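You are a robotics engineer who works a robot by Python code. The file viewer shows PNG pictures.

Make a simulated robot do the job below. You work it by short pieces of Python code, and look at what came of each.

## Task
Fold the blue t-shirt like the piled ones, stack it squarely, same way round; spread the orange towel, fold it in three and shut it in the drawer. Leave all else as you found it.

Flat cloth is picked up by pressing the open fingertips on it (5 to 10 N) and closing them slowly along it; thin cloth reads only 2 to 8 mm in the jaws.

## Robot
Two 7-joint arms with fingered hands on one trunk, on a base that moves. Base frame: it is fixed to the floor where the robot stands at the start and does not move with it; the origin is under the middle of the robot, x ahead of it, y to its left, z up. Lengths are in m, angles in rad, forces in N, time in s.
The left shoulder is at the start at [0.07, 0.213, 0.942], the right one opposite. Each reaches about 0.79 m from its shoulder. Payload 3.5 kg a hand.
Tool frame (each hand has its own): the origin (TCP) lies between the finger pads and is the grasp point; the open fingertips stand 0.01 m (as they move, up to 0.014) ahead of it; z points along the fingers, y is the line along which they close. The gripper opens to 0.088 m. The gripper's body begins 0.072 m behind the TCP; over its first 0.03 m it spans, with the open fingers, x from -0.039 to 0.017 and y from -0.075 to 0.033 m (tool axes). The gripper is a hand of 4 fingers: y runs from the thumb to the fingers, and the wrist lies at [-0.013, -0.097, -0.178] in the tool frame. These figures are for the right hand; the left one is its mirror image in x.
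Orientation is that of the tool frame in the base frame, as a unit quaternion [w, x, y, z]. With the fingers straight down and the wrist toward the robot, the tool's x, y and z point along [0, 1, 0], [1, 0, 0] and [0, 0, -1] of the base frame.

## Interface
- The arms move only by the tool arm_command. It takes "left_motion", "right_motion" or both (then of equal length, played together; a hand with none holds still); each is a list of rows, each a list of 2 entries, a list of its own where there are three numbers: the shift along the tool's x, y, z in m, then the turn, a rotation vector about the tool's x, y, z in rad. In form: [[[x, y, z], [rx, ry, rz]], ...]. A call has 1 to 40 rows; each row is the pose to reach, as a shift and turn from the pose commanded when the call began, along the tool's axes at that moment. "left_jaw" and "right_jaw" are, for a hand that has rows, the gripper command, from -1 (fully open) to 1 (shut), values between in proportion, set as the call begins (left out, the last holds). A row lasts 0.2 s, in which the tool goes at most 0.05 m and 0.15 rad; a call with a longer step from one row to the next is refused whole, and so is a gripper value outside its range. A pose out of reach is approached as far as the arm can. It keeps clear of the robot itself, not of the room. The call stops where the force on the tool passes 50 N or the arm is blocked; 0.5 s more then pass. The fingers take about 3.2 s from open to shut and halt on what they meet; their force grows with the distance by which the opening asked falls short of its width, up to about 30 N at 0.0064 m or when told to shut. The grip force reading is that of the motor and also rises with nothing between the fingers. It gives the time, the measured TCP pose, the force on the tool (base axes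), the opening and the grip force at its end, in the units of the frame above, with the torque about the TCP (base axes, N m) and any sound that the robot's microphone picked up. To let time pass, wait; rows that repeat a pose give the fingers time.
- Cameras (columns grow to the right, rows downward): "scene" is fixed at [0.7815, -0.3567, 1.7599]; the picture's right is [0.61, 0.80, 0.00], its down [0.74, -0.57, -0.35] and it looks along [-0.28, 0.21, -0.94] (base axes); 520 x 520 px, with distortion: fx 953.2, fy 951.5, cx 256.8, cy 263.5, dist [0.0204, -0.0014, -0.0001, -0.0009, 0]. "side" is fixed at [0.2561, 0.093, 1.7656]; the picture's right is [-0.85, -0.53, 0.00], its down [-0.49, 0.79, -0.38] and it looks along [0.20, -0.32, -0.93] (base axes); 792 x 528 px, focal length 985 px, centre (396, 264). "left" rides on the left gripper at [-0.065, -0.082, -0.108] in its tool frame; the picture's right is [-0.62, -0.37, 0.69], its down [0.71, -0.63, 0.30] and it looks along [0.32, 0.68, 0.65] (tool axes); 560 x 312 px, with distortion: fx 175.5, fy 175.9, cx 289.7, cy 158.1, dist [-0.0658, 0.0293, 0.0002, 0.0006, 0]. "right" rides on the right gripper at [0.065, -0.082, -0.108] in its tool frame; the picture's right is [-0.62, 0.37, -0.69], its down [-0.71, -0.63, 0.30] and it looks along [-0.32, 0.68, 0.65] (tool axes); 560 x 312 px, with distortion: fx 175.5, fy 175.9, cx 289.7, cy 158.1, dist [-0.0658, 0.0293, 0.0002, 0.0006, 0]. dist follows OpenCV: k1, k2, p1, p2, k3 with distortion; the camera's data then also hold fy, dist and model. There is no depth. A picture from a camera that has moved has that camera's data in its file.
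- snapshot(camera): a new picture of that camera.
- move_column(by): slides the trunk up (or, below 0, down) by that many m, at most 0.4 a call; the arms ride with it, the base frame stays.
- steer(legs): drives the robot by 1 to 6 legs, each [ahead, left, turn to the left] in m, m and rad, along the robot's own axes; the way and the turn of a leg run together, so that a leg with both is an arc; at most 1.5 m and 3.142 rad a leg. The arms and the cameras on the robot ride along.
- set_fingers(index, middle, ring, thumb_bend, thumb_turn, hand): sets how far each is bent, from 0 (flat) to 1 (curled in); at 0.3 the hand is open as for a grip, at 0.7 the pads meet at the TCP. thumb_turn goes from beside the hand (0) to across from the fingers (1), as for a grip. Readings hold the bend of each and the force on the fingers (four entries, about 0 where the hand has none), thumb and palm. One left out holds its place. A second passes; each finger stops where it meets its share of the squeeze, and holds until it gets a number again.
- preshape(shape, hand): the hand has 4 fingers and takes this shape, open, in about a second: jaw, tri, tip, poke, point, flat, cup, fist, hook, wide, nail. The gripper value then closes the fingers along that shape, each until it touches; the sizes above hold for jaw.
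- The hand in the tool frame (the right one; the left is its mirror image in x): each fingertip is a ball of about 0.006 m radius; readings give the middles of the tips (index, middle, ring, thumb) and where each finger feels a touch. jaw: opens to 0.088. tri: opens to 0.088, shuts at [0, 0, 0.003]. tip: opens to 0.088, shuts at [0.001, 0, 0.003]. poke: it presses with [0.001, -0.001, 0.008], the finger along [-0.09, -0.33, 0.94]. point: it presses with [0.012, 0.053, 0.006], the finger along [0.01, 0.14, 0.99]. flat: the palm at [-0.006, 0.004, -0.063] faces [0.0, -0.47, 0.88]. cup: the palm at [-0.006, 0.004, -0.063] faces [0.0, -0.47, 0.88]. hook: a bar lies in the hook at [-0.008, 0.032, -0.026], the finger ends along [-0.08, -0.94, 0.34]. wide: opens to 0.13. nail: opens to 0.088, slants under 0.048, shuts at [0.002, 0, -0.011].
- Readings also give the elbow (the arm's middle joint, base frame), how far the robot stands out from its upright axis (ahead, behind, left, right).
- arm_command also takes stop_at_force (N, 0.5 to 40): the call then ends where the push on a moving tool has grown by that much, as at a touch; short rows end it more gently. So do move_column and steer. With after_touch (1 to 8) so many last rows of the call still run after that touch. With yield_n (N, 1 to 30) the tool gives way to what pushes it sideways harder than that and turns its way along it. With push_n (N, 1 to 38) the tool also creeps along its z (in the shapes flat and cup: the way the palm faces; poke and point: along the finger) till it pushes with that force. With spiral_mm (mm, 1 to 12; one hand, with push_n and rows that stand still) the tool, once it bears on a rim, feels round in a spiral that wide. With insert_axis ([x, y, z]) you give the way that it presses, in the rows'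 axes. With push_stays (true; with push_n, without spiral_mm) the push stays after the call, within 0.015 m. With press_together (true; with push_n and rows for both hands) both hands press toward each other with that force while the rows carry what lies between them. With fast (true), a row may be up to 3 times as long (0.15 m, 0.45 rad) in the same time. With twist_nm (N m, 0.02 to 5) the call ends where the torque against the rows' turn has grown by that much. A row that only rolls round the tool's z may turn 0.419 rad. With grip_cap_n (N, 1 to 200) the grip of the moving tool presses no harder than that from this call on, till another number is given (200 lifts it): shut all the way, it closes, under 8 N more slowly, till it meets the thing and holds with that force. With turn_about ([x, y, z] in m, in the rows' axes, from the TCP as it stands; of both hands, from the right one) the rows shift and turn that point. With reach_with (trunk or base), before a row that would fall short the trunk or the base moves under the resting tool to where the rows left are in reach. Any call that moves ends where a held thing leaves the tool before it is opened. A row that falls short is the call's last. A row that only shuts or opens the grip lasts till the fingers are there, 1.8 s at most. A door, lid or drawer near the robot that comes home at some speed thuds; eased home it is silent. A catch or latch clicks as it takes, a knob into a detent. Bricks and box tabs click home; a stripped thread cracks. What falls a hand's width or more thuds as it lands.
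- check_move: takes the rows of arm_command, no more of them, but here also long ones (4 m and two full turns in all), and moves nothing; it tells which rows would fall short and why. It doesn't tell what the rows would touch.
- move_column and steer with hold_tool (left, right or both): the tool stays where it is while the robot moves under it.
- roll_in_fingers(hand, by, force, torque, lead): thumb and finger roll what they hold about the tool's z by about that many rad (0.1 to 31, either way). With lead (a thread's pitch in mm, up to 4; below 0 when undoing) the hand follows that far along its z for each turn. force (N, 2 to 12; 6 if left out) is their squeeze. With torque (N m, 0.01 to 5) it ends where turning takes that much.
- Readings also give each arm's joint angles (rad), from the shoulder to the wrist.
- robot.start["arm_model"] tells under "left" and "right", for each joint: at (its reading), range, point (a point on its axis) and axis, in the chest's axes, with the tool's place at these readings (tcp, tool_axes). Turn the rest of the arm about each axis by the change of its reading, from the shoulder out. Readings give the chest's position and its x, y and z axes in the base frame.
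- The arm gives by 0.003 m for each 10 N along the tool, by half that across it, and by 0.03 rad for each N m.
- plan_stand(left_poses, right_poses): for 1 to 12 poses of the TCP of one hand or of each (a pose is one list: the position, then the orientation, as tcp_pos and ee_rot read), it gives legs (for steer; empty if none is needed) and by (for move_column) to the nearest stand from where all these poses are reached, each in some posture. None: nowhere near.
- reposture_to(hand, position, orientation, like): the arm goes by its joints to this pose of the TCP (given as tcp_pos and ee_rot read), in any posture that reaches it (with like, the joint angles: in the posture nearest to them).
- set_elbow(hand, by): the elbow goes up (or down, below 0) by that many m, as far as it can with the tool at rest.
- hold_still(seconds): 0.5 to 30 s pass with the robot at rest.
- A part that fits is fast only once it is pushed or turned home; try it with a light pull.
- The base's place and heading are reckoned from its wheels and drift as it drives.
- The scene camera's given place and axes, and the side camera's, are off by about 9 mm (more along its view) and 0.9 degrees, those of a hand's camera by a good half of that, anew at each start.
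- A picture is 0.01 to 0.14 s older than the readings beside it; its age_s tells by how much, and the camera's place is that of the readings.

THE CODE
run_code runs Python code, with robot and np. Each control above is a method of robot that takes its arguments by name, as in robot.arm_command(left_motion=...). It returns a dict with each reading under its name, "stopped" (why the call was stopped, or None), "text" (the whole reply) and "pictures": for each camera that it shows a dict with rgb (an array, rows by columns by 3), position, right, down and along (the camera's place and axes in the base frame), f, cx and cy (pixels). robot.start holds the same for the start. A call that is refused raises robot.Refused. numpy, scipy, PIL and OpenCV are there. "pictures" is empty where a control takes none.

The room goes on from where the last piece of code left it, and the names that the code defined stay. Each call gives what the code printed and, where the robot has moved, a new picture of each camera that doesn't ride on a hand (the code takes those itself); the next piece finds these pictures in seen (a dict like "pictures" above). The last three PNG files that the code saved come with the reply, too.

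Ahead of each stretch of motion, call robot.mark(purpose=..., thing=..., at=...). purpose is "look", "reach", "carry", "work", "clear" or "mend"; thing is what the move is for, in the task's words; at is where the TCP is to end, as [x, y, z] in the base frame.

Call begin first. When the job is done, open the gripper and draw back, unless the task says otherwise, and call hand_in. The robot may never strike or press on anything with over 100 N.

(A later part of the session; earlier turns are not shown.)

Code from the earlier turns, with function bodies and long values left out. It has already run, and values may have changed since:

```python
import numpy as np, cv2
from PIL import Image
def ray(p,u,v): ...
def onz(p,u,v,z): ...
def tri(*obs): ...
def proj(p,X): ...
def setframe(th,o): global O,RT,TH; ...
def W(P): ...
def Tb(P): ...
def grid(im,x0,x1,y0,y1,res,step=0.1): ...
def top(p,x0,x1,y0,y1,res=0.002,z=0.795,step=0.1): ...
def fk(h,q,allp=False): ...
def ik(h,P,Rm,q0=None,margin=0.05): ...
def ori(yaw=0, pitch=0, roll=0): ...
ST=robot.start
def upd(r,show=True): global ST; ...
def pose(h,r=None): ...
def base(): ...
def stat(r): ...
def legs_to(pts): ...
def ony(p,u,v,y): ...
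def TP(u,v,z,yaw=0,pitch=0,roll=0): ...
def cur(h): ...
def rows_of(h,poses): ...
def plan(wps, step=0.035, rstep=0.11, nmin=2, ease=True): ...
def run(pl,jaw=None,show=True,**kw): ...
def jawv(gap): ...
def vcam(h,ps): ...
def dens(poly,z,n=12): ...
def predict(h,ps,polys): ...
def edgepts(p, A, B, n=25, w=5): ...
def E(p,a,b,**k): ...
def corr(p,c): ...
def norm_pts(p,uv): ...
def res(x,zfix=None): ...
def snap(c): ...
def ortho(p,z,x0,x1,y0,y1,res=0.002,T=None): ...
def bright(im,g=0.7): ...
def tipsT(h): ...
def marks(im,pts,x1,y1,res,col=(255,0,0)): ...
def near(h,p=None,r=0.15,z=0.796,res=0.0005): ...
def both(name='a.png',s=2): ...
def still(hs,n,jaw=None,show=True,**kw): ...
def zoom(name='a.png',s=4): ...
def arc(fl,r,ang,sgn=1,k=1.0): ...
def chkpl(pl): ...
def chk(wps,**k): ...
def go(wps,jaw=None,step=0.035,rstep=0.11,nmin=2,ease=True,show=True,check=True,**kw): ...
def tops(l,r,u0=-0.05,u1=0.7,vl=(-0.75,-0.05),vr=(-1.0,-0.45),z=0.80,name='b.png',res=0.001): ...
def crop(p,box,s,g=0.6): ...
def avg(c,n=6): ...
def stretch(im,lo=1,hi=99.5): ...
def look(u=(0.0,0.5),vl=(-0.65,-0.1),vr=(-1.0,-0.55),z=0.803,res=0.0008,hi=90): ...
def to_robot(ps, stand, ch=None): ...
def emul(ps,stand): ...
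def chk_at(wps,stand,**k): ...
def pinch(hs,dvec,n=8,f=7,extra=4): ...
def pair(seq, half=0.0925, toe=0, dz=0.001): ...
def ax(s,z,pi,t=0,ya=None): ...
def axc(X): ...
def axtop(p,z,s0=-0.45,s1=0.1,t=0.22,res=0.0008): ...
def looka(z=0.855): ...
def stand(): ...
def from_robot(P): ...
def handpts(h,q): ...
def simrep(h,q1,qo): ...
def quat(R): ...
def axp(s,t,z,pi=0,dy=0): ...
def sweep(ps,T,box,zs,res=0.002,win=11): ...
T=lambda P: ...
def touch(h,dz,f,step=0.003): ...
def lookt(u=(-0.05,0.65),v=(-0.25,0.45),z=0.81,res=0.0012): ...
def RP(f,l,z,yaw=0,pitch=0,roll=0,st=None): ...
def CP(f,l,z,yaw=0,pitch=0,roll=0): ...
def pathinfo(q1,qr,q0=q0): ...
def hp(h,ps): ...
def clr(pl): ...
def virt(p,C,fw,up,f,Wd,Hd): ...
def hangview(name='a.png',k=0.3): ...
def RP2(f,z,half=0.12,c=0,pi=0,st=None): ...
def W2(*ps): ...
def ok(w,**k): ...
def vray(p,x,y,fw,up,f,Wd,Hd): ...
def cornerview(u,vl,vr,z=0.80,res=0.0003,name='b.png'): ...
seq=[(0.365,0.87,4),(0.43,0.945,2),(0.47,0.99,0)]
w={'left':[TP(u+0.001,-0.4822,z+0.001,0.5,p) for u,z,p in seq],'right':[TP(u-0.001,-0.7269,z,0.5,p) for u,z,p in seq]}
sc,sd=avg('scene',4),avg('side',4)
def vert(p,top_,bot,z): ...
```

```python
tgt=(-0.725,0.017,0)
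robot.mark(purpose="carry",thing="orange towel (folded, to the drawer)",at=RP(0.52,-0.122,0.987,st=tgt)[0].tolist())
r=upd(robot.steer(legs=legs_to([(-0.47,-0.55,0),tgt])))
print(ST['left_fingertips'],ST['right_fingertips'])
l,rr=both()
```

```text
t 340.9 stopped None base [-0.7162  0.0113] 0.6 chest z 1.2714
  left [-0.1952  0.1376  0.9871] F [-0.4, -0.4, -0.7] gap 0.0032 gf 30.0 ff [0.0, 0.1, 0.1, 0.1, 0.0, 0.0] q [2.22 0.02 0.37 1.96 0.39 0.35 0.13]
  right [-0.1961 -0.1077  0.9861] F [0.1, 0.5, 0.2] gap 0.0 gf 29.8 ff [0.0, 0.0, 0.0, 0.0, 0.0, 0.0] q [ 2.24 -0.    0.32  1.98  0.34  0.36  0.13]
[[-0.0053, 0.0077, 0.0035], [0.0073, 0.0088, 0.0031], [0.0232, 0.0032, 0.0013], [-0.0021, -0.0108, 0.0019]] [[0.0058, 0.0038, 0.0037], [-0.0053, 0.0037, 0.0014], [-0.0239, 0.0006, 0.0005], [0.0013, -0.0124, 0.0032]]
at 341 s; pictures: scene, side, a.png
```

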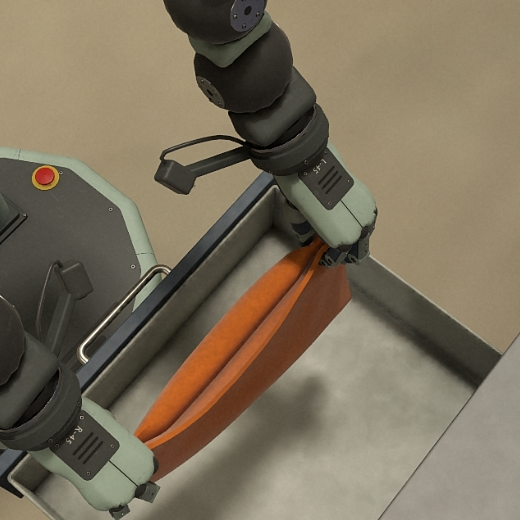

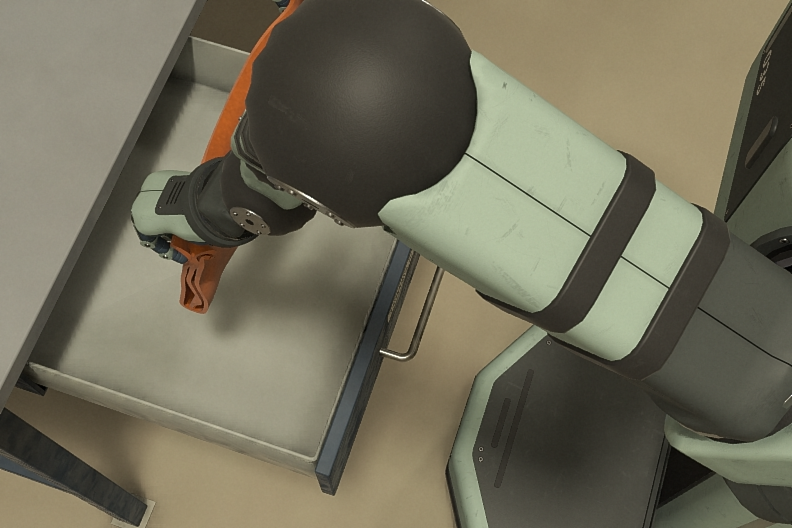

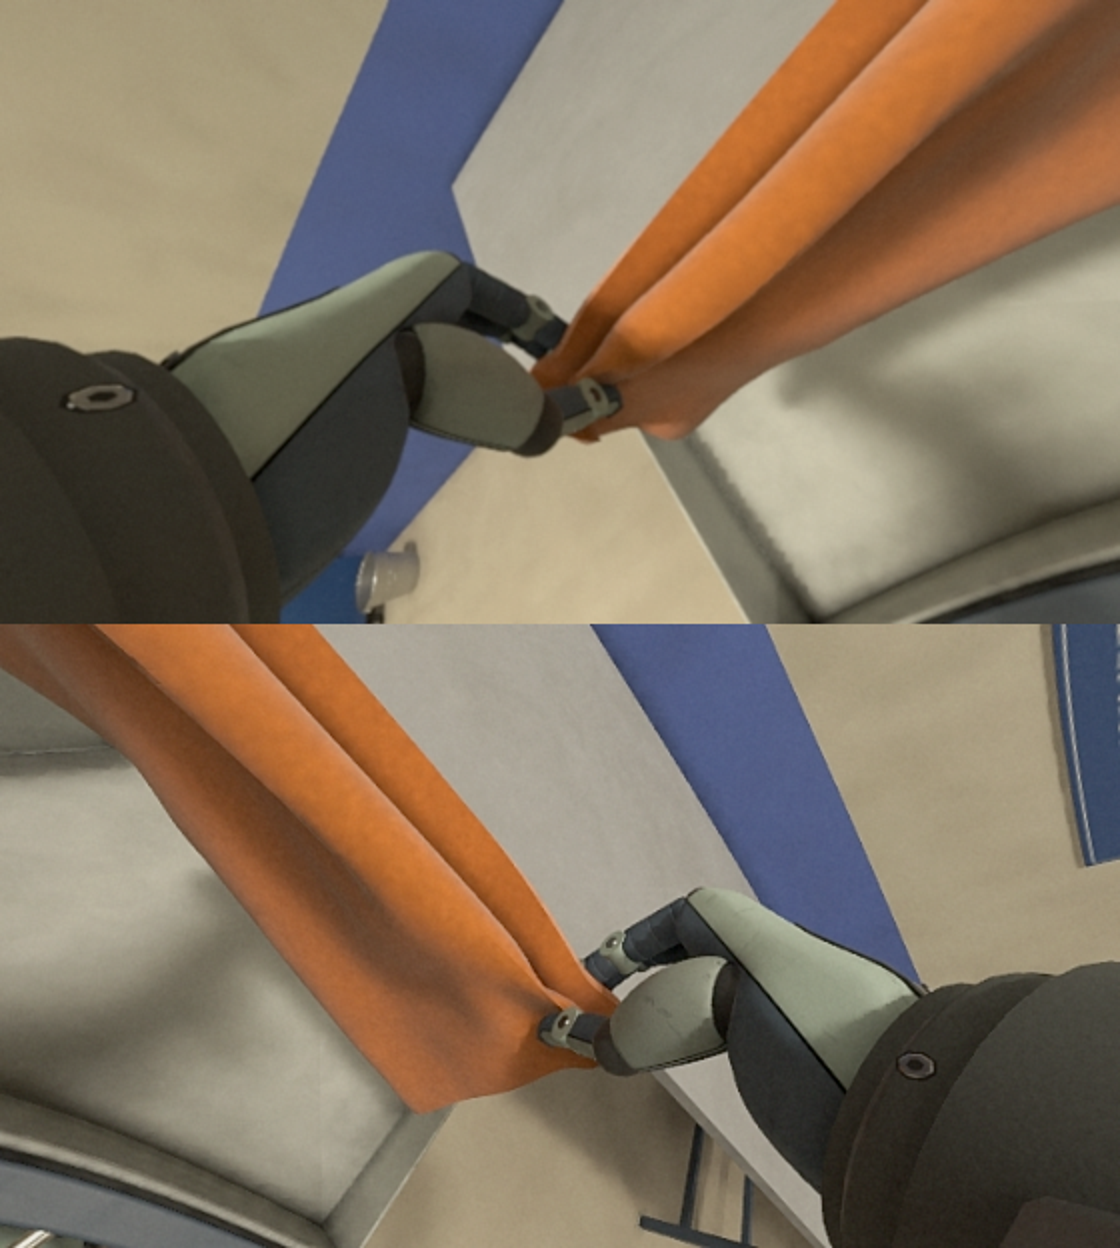

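```python
l,rr=avg('left',5),avg('right',5);L0,R0=l,rr
def duo(z,u=(-0.42,0.08),v=(-0.3,0.32),res=0.0008): return np.hstack([top(l,*u,*v,res,z,0.05),top(rr,*u,*v,res,z,0.05)])
Image.fromarray(duo(0.63)).save('a.png');Image.fromarray(duo(0.745)).save('b.png');Image.fromarray(duo(0.80)).save('c.png')
sc,sd=snap('scene'),snap('side')
print(Tb(np.array(l['position'])),Tb(np.array(rr['position'])),proj(sc,np.array(l['position'])),proj(sc,np.array(rr['position'])))
```

```text
[-0.2752  0.0748  1.0925] [-0.2811 -0.0403  1.0981] [[207.7237 175.571 ]] [[ 99.9253 276.1937]]
at 342 s; pictures: a.png, b.png, c.png
```

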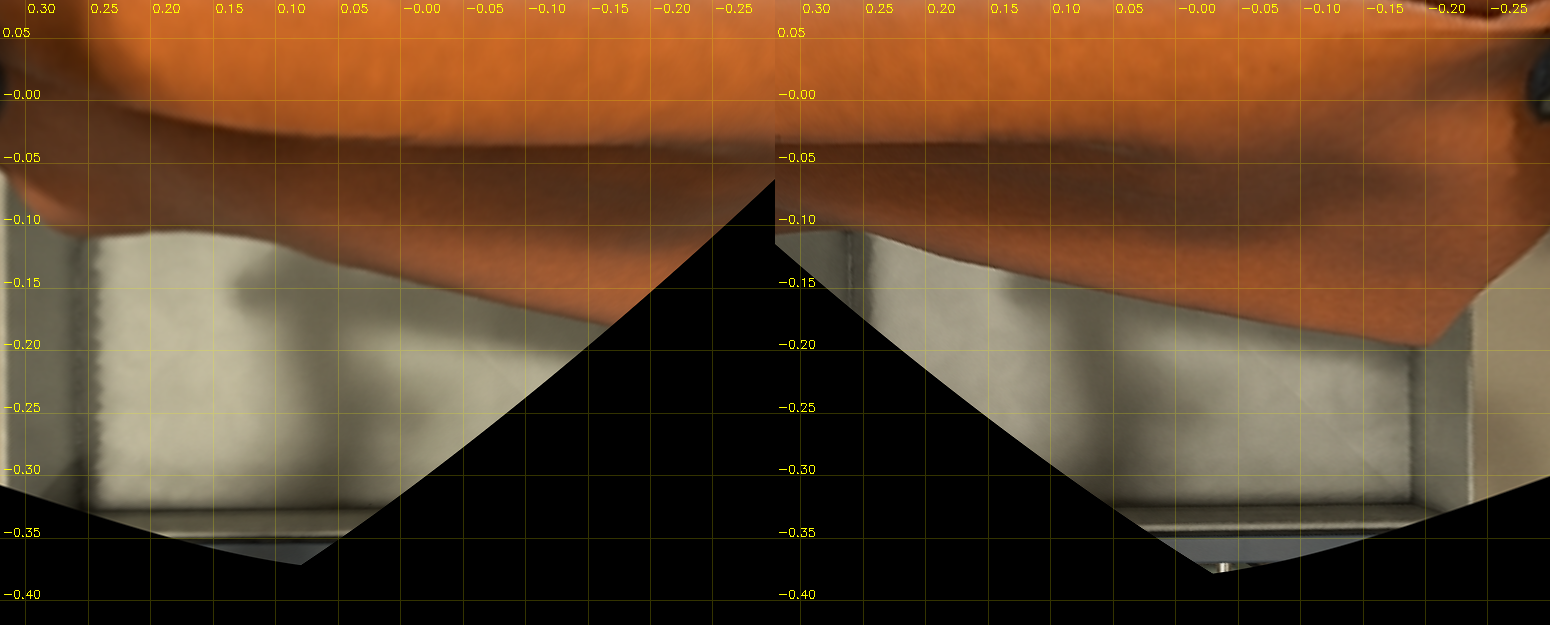

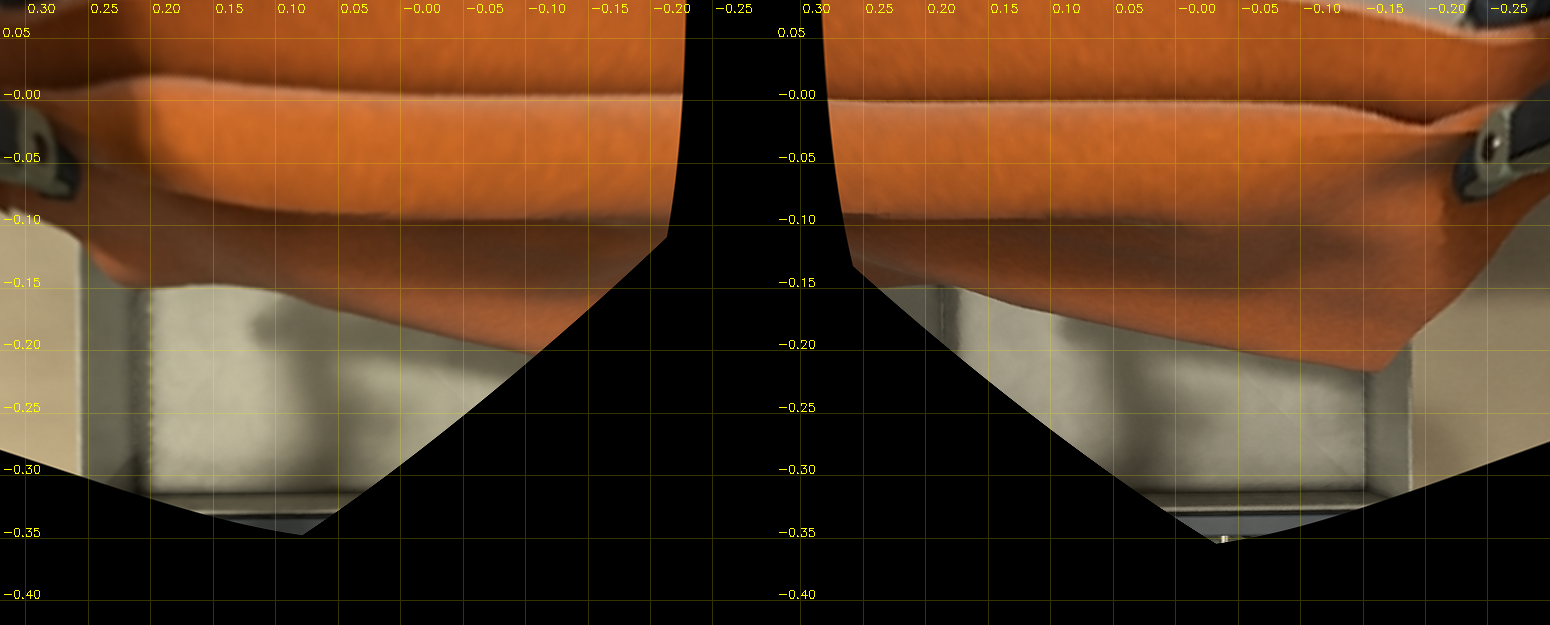

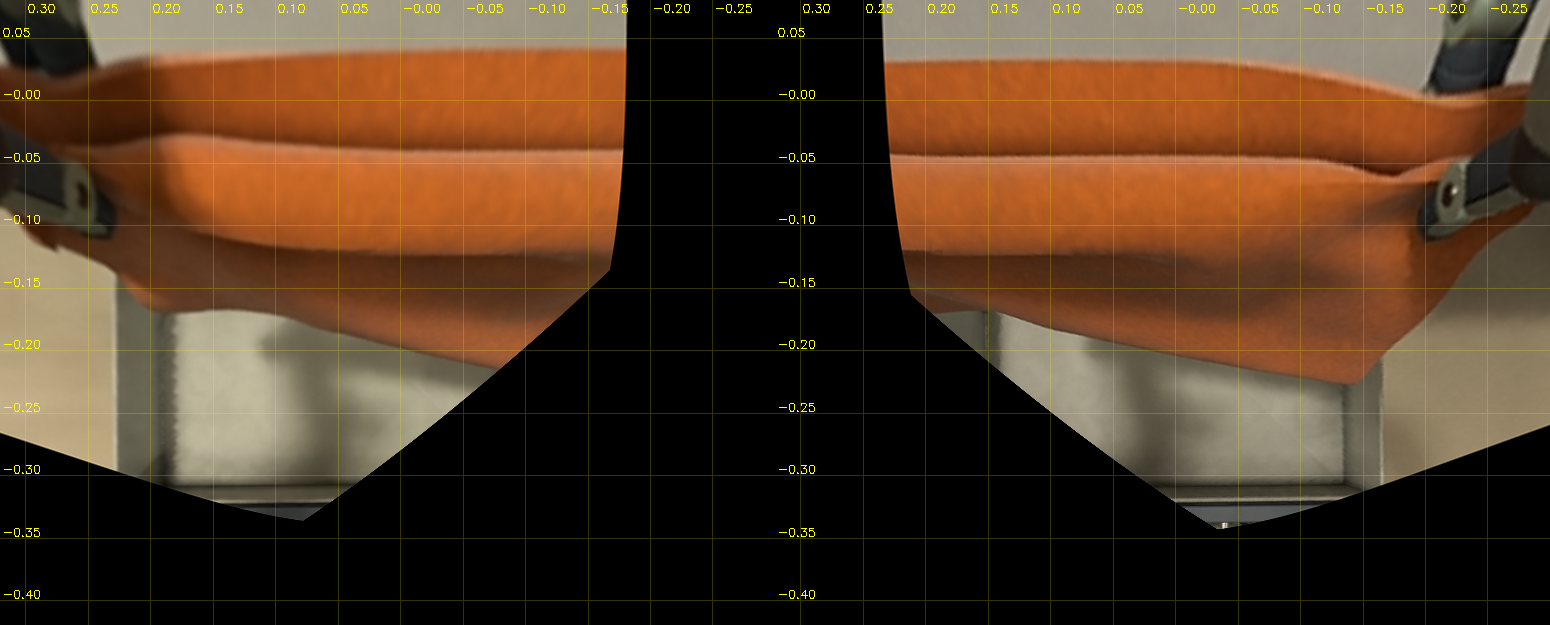

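```python
print([np.round(Tb(onz(rr,*q,0.802)),3) for q in[(333,223),(370,256),(400,283)]])
VL,VR=0.034+0.1225,0.034-0.1225
w={'left':[TP(-0.088,VL,0.988,0.3,0)],'right':[TP(-0.082,VR,0.987,0.3,0)]}
robot.mark(purpose="carry",thing="orange towel (folded, into the drawer)",at=W([-0.082,VR,0.817]).tolist())
r=go(w,step=0.022,show=False)
r=upd(robot.move_column(by=-0.17))
l,rr=both()
```

```text
[array([-0.009, -0.405,  0.802]), array([ 0.018, -0.635,  0.802]), array([ 0.048, -0.899,  0.802])]
t 346.9 stopped None base [-0.7162  0.0114] 0.6 chest z 1.1015
  left [-0.0891  0.1576  0.8191] F [-0.4, 0.0, -0.8] gap 0.0032 gf 29.7 ff [0.0, 0.0, 0.1, 0.1, 0.0, 0.1] q [ 2.07  0.03  0.29  1.48  0.27  0.07 -0.06]
  right [-0.0826 -0.0867  0.8184] F [0.4, 0.4, 0.1] gap 0.0 gf 30.1 ff [0.0, 0.0, 0.0, 0.1, 0.0, 0.0] q [ 2.05 -0.06  0.29  1.43  0.3   0.04  0.02]
at 347 s; pictures: scene, side, a.png
```

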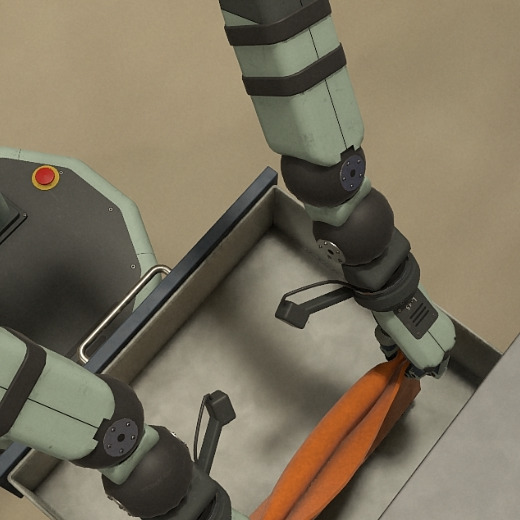

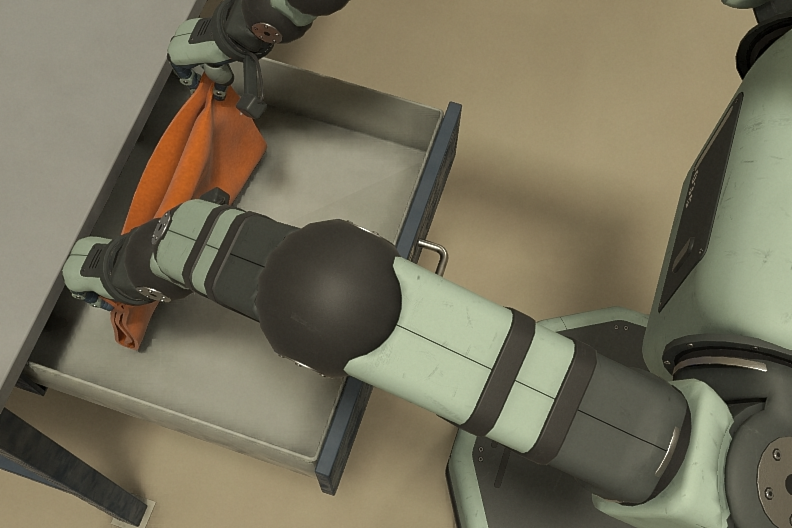

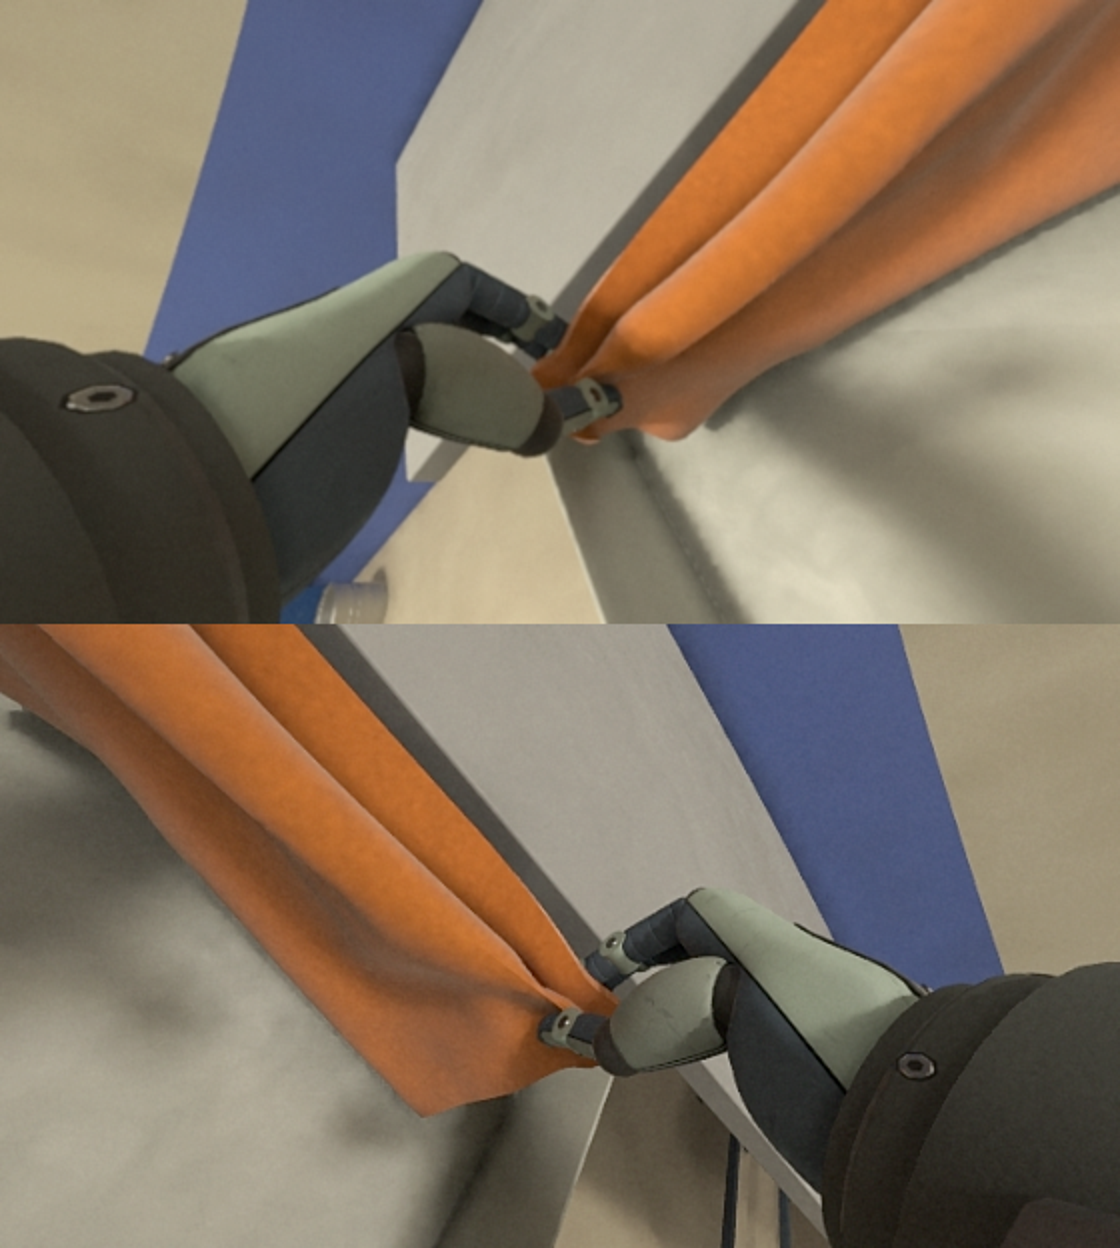

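```python
l,rr=avg('left',4),avg('right',4);sc,sd=snap('scene'),snap('side')
print('edge R',[np.round(Tb(onz(rr,*q,0.802)),3) for q in[(171,0),(240,84),(295,150)]])
print('edge L',[np.round(Tb(onz(l,*q,0.802)),3) for q in[(396,0),(340,68),(278,150)]])
# offsets of the fixed cameras against the hand frames, from the hand cameras' bodies and thumbs
for h in('left','right'): print(h,'thumb in side',np.round(proj(sd,W(tipsT(h)[3]))[0]),'cam in side',np.round(proj(sd,np.array((l if h=='left' else rr)['position']))[0]))
X,e=tri((rr,211,246),(sd,267,150));print('right bottom corner',Tb(X),e)
X,e=tri((l,342,220),(sd,137,350));print('left bottom corner',Tb(X),e)
Image.fromarray(duo(0.63,u=(-0.3,0.05),v=(-0.25,0.3),res=0.0007)).save('b.png')
Image.fromarray(crop(sd,(40,20,340,380),3,0.8)).save('a.png')
```

```text
edge R [array([-0.018,  0.097,  0.802]), array([-0.019,  0.01 ,  0.802]), array([-0.018, -0.082,  0.802])]
edge L [array([-0.015, -0.015,  0.802]), array([-0.014,  0.055,  0.802]), array([-0.02 ,  0.162,  0.802])]
left thumb in side [152. 299.] cam in side [220. 224.]
right thumb in side [235. 105.] cam in side [262. 120.]
right bottom corner [-0.1321 -0.079   0.7511] [0.0057, 0.0057]
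left bottom corner [-0.0781  0.1868  0.6993] [0.0115, 0.0115]
at 348 s; pictures: b.png, a.png
```

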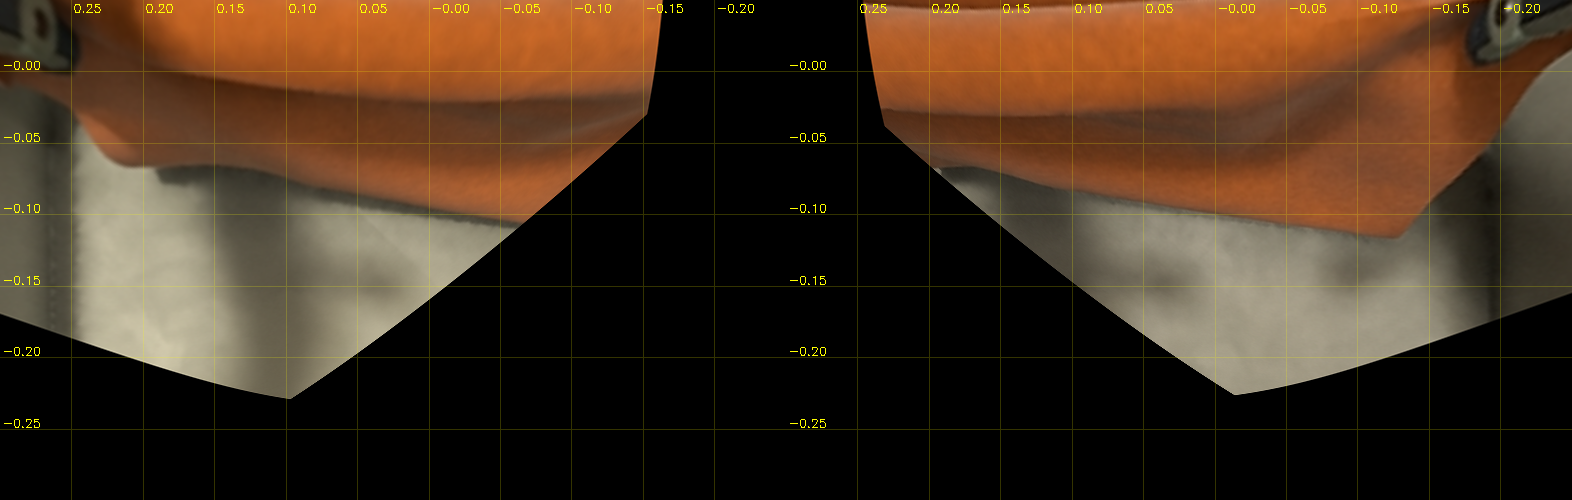

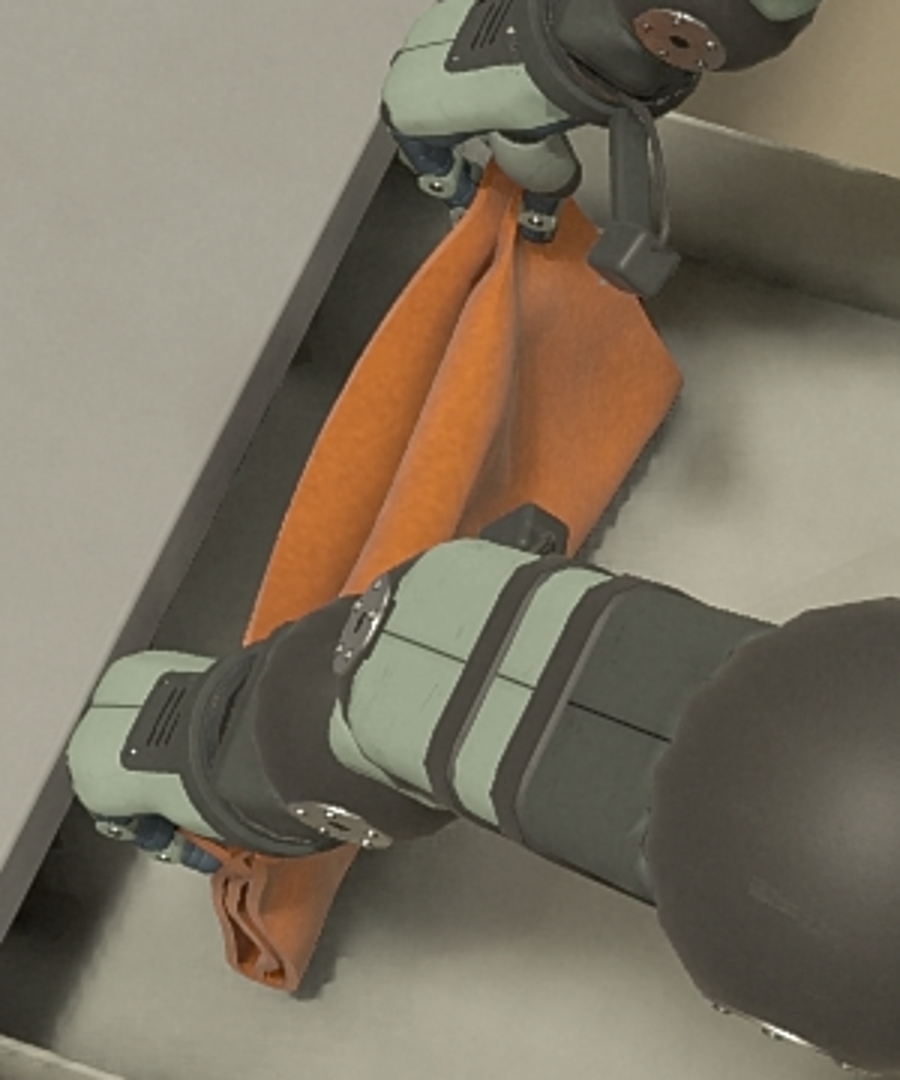

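```python
seq=[(-0.060,0.80,22),(-0.062,0.768,25),(-0.098,0.750,24),(-0.128,0.730,21)]
w={'left':[TP(u-0.003,VL,z+0.001,0.3,p) for u,z,p in seq],'right':[TP(u+0.004,VR,z,0.3,p) for u,z,p in seq]}
robot.mark(purpose="carry",thing="orange towel (lay it flat in the drawer)",at=W([-0.195,VR,0.655]).tolist())
r=go(w,step=0.012,rstep=0.08)
l,rr=both('b.png');sd=snap('side');sc=snap('scene')
Image.fromarray(np.hstack([crop(sd,(40,20,400,400),2.4,0.8),crop(sc,(140,140,520,520),2.4,0.8)])).save('a.png')
```

```text
t 352.0 stopped None base [-0.7162  0.0114] 0.6 chest z 1.1014
  left [-0.1315  0.1577  0.7305] F [-0.3, -0.3, -0.5] gap 0.0019 gf 29.7 ff [0.0, 0.0, 0.1, 0.0, 0.0, 0.0] q [ 1.81 -0.    0.26  1.68  0.3   0.88  0.04]
  right [-0.1232 -0.089   0.73  ] F [0.4, 0.5, 0.0] gap 0.0 gf 29.7 ff [0.0, 0.0, 0.0, 0.1, 0.1, 0.0] q [ 1.79 -0.11  0.28  1.62  0.43  0.83  0.2 ]
at 352 s; pictures: scene, side, b.png, a.png
```

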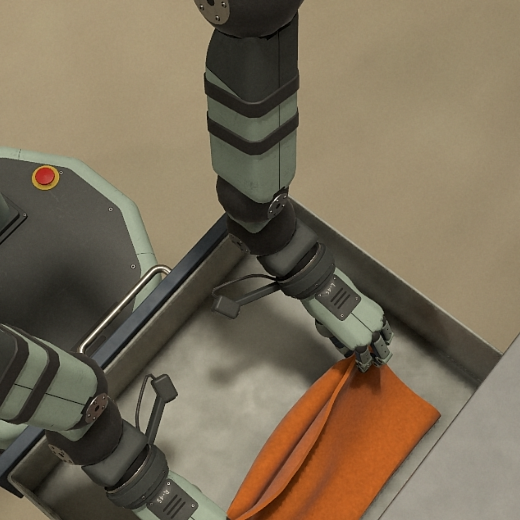

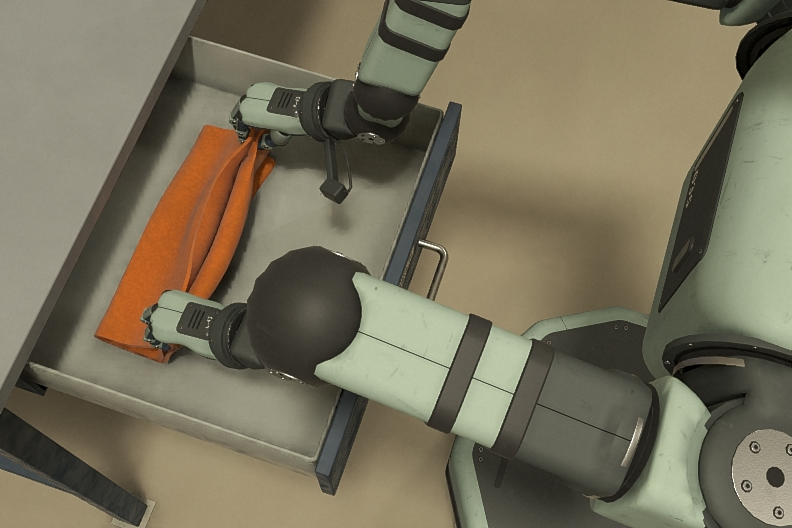

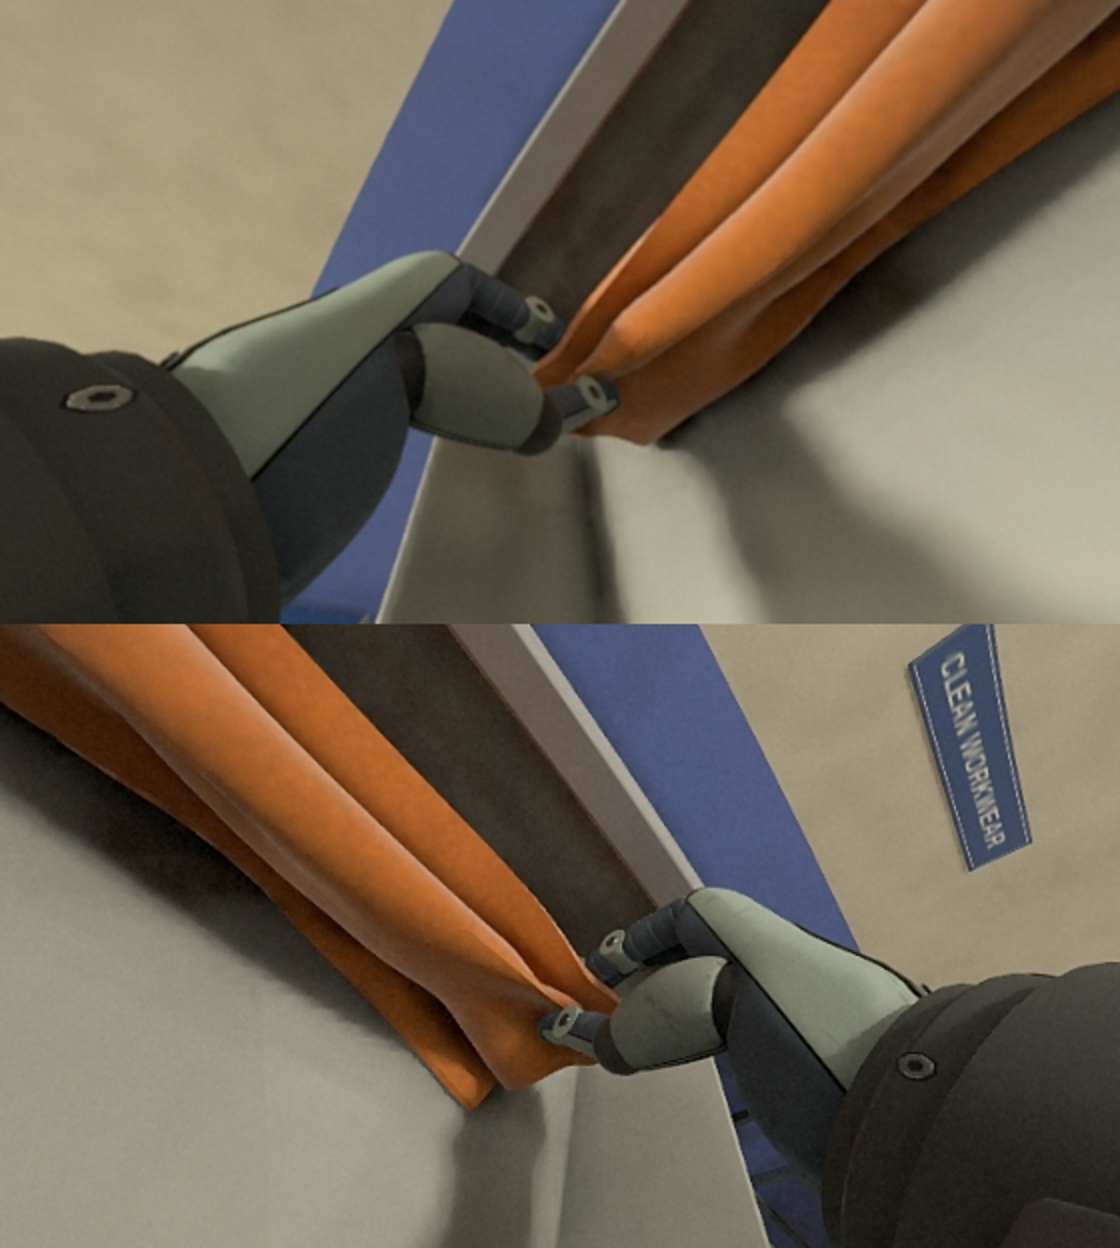

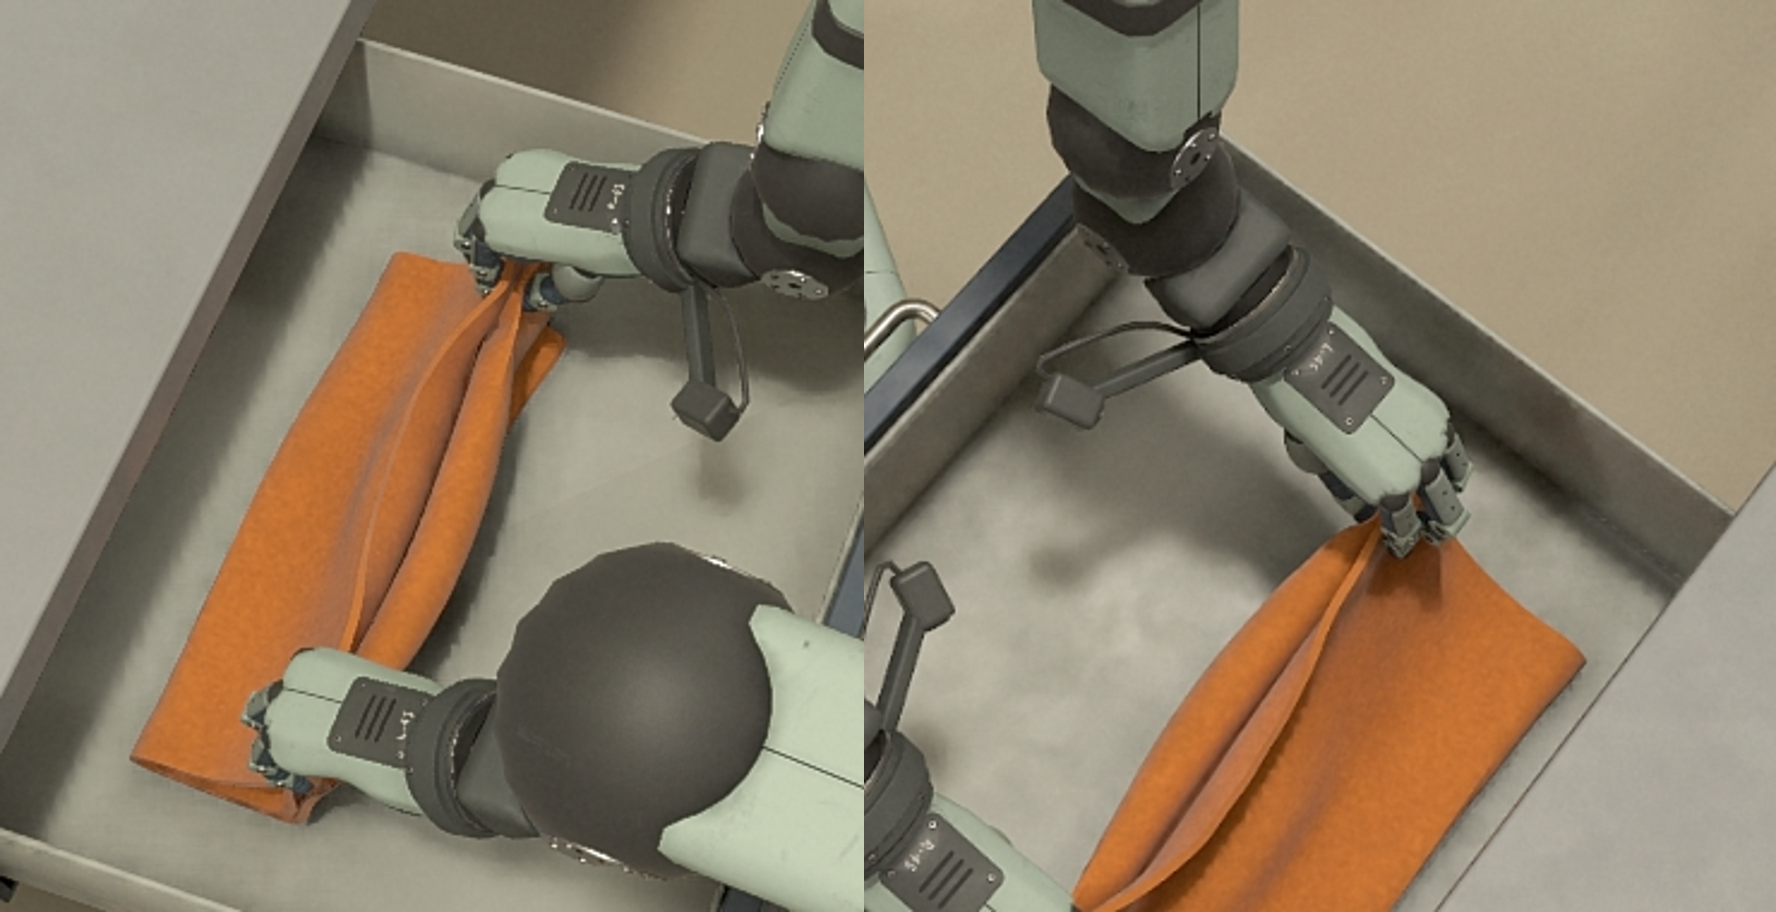

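```python
l,rr=avg('left',8),avg('right',8);sc,sd=avg('scene',6),avg('side',6)
def sweep(p,q,box,zs,res=0.001,hp=6):
    out=[]
    for z in zs:
        A=ortho(p,z,*box,res,W).astype(np.float32).mean(2);B=ortho(q,z,*box,res,W).astype(np.float32).mean(2)
        m=cv2.erode(((A>3)&(B>3)).astype(np.uint8),np.ones((15,15)))>0
        A=cv2.GaussianBlur(A,(0,0),1)-cv2.GaussianBlur(A,(0,0),hp);B=cv2.GaussianBlur(B,(0,0),1)-cv2.GaussianBlur(B,(0,0),hp)
        out.append((round(z,3),round(float(np.corrcoef(A[m],B[m])[0,1]),2) if m.sum()>200 else None))
    return out
print(sweep(l,rr,(-0.24,-0.15,-0.04,0.11),np.arange(0.60,0.70,0.005)))
Image.fromarray(np.vstack([duo(z,u=(-0.25,-0.03),v=(-0.22,0.29),res=0.0007) for z in(0.63,0.65,0.67)])).save('b.png')
X,e=tri((sc,440.5,415),(sd,95,336));print('left far corner',Tb(X),e)
Image.fromarray(np.hstack([crop(sd,(180,90,320,220),6,0.8),crop(rr,(170,140,310,270),6,0.8)])).save('a.png')
```

```text
[(np.float64(0.6), None), (np.float64(0.605), None), (np.float64(0.61), None), (np.float64(0.615), None), (np.float64(0.62), None), (np.float64(0.625), None), (np.float64(0.63), None), (np.float64(0.635), None), (np.float64(0.64), 0.05), (np.float64(0.645), 0.15), (np.float64(0.65), 0.44), (np.float64(0.655), 0.73), (np.float64(0.66), 0.9), (np.float64(0.665), 0.96), (np.float64(0.67), 0.97), (np.float64(0.675), 0.92), (np.float64(0.68), 0.89), (np.float64(0.685), 0.87), (np.float64(0.69), 0.85), (np.float64(0.695), None)]
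left far corner [-0.0078  0.1691  0.6555] [0.0137, 0.0137]
at 352 s; pictures: b.png, a.png
```

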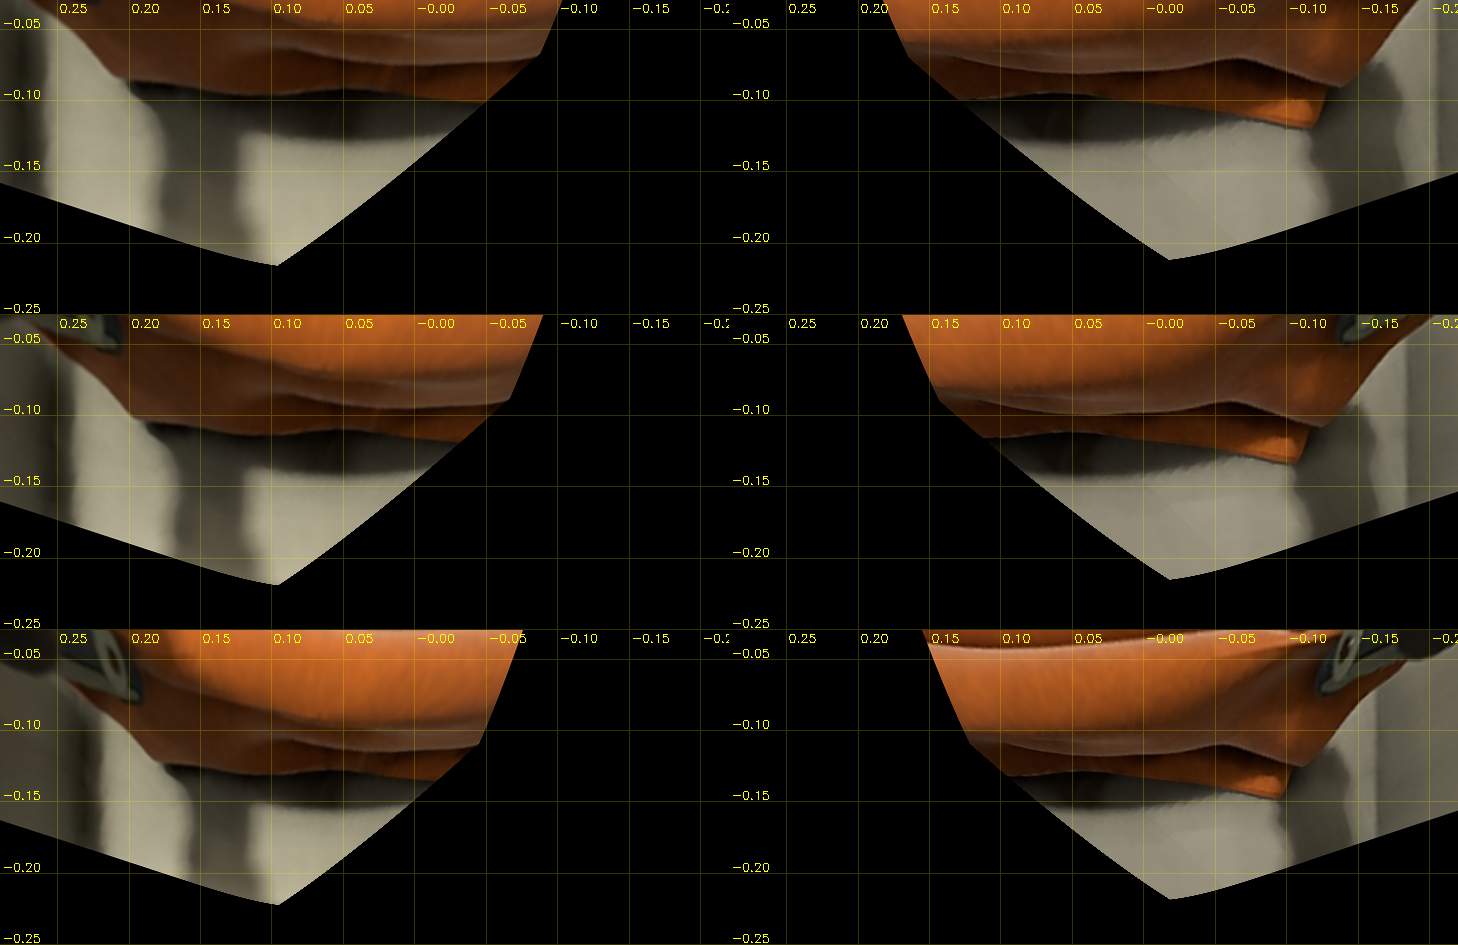

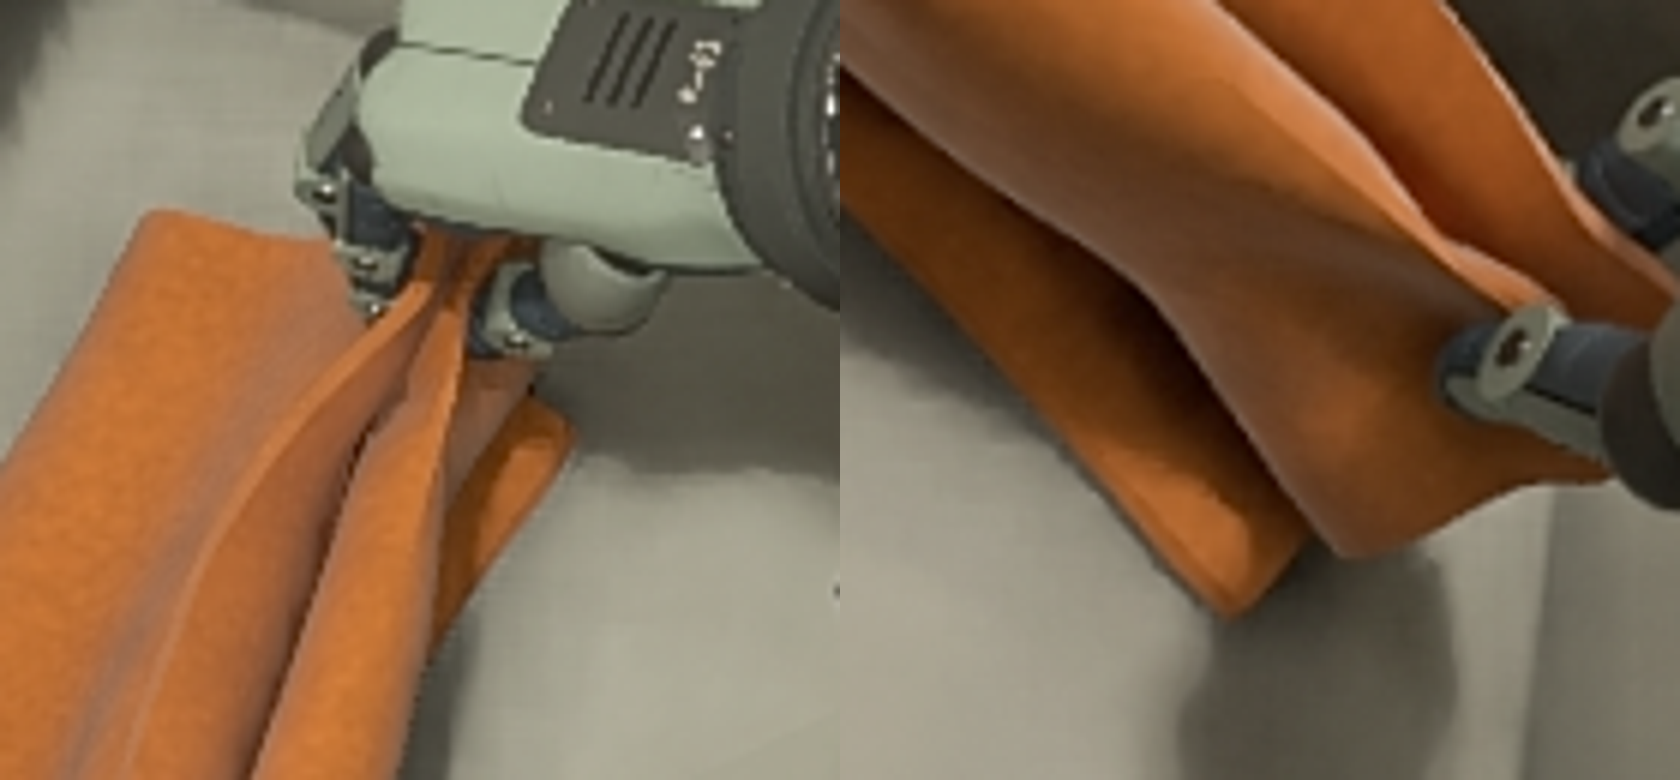

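```python
seq=[(-0.165,0.762,22),(-0.225,0.770,22)]
w={'left':[TP(u,VL,z-0.004,0.3,p) for u,z,p in seq],'right':[TP(u,VR,z+0.002,0.3,p) for u,z,p in seq]}
robot.mark(purpose="mend",thing="orange towel (pull out the tucked end in the drawer)",at=w['right'][-1][0].tolist())
r=go(w,step=0.014)
l,rr=both('b.png');sd=snap('side');sc=snap('scene')
Image.fromarray(np.hstack([crop(sd,(60,40,420,420),2.4,0.8),crop(sc,(140,140,520,520),2.4,0.8)])).save('a.png')
```

```text
t 355.0 stopped None base [-0.7162  0.0114] 0.6 chest z 1.1015
  left [-0.2242  0.1563  0.7655] F [-0.3, 0.1, -0.4] gap 0.0019 gf 29.8 ff [0.0, 0.0, 0.0, 0.0, 0.0, 0.1] q [1.85 0.16 0.51 2.09 0.77 1.19 0.26]
  right [-0.2247 -0.0886  0.7715] F [0.2, 0.3, -0.3] gap 0.0 gf 29.7 ff [0.1, 0.0, 0.0, 0.0, 0.0, 0.1] q [ 1.83 -0.03  0.56  2.06  1.1   1.1   0.66]
at 356 s; pictures: scene, side, b.png, a.png
```

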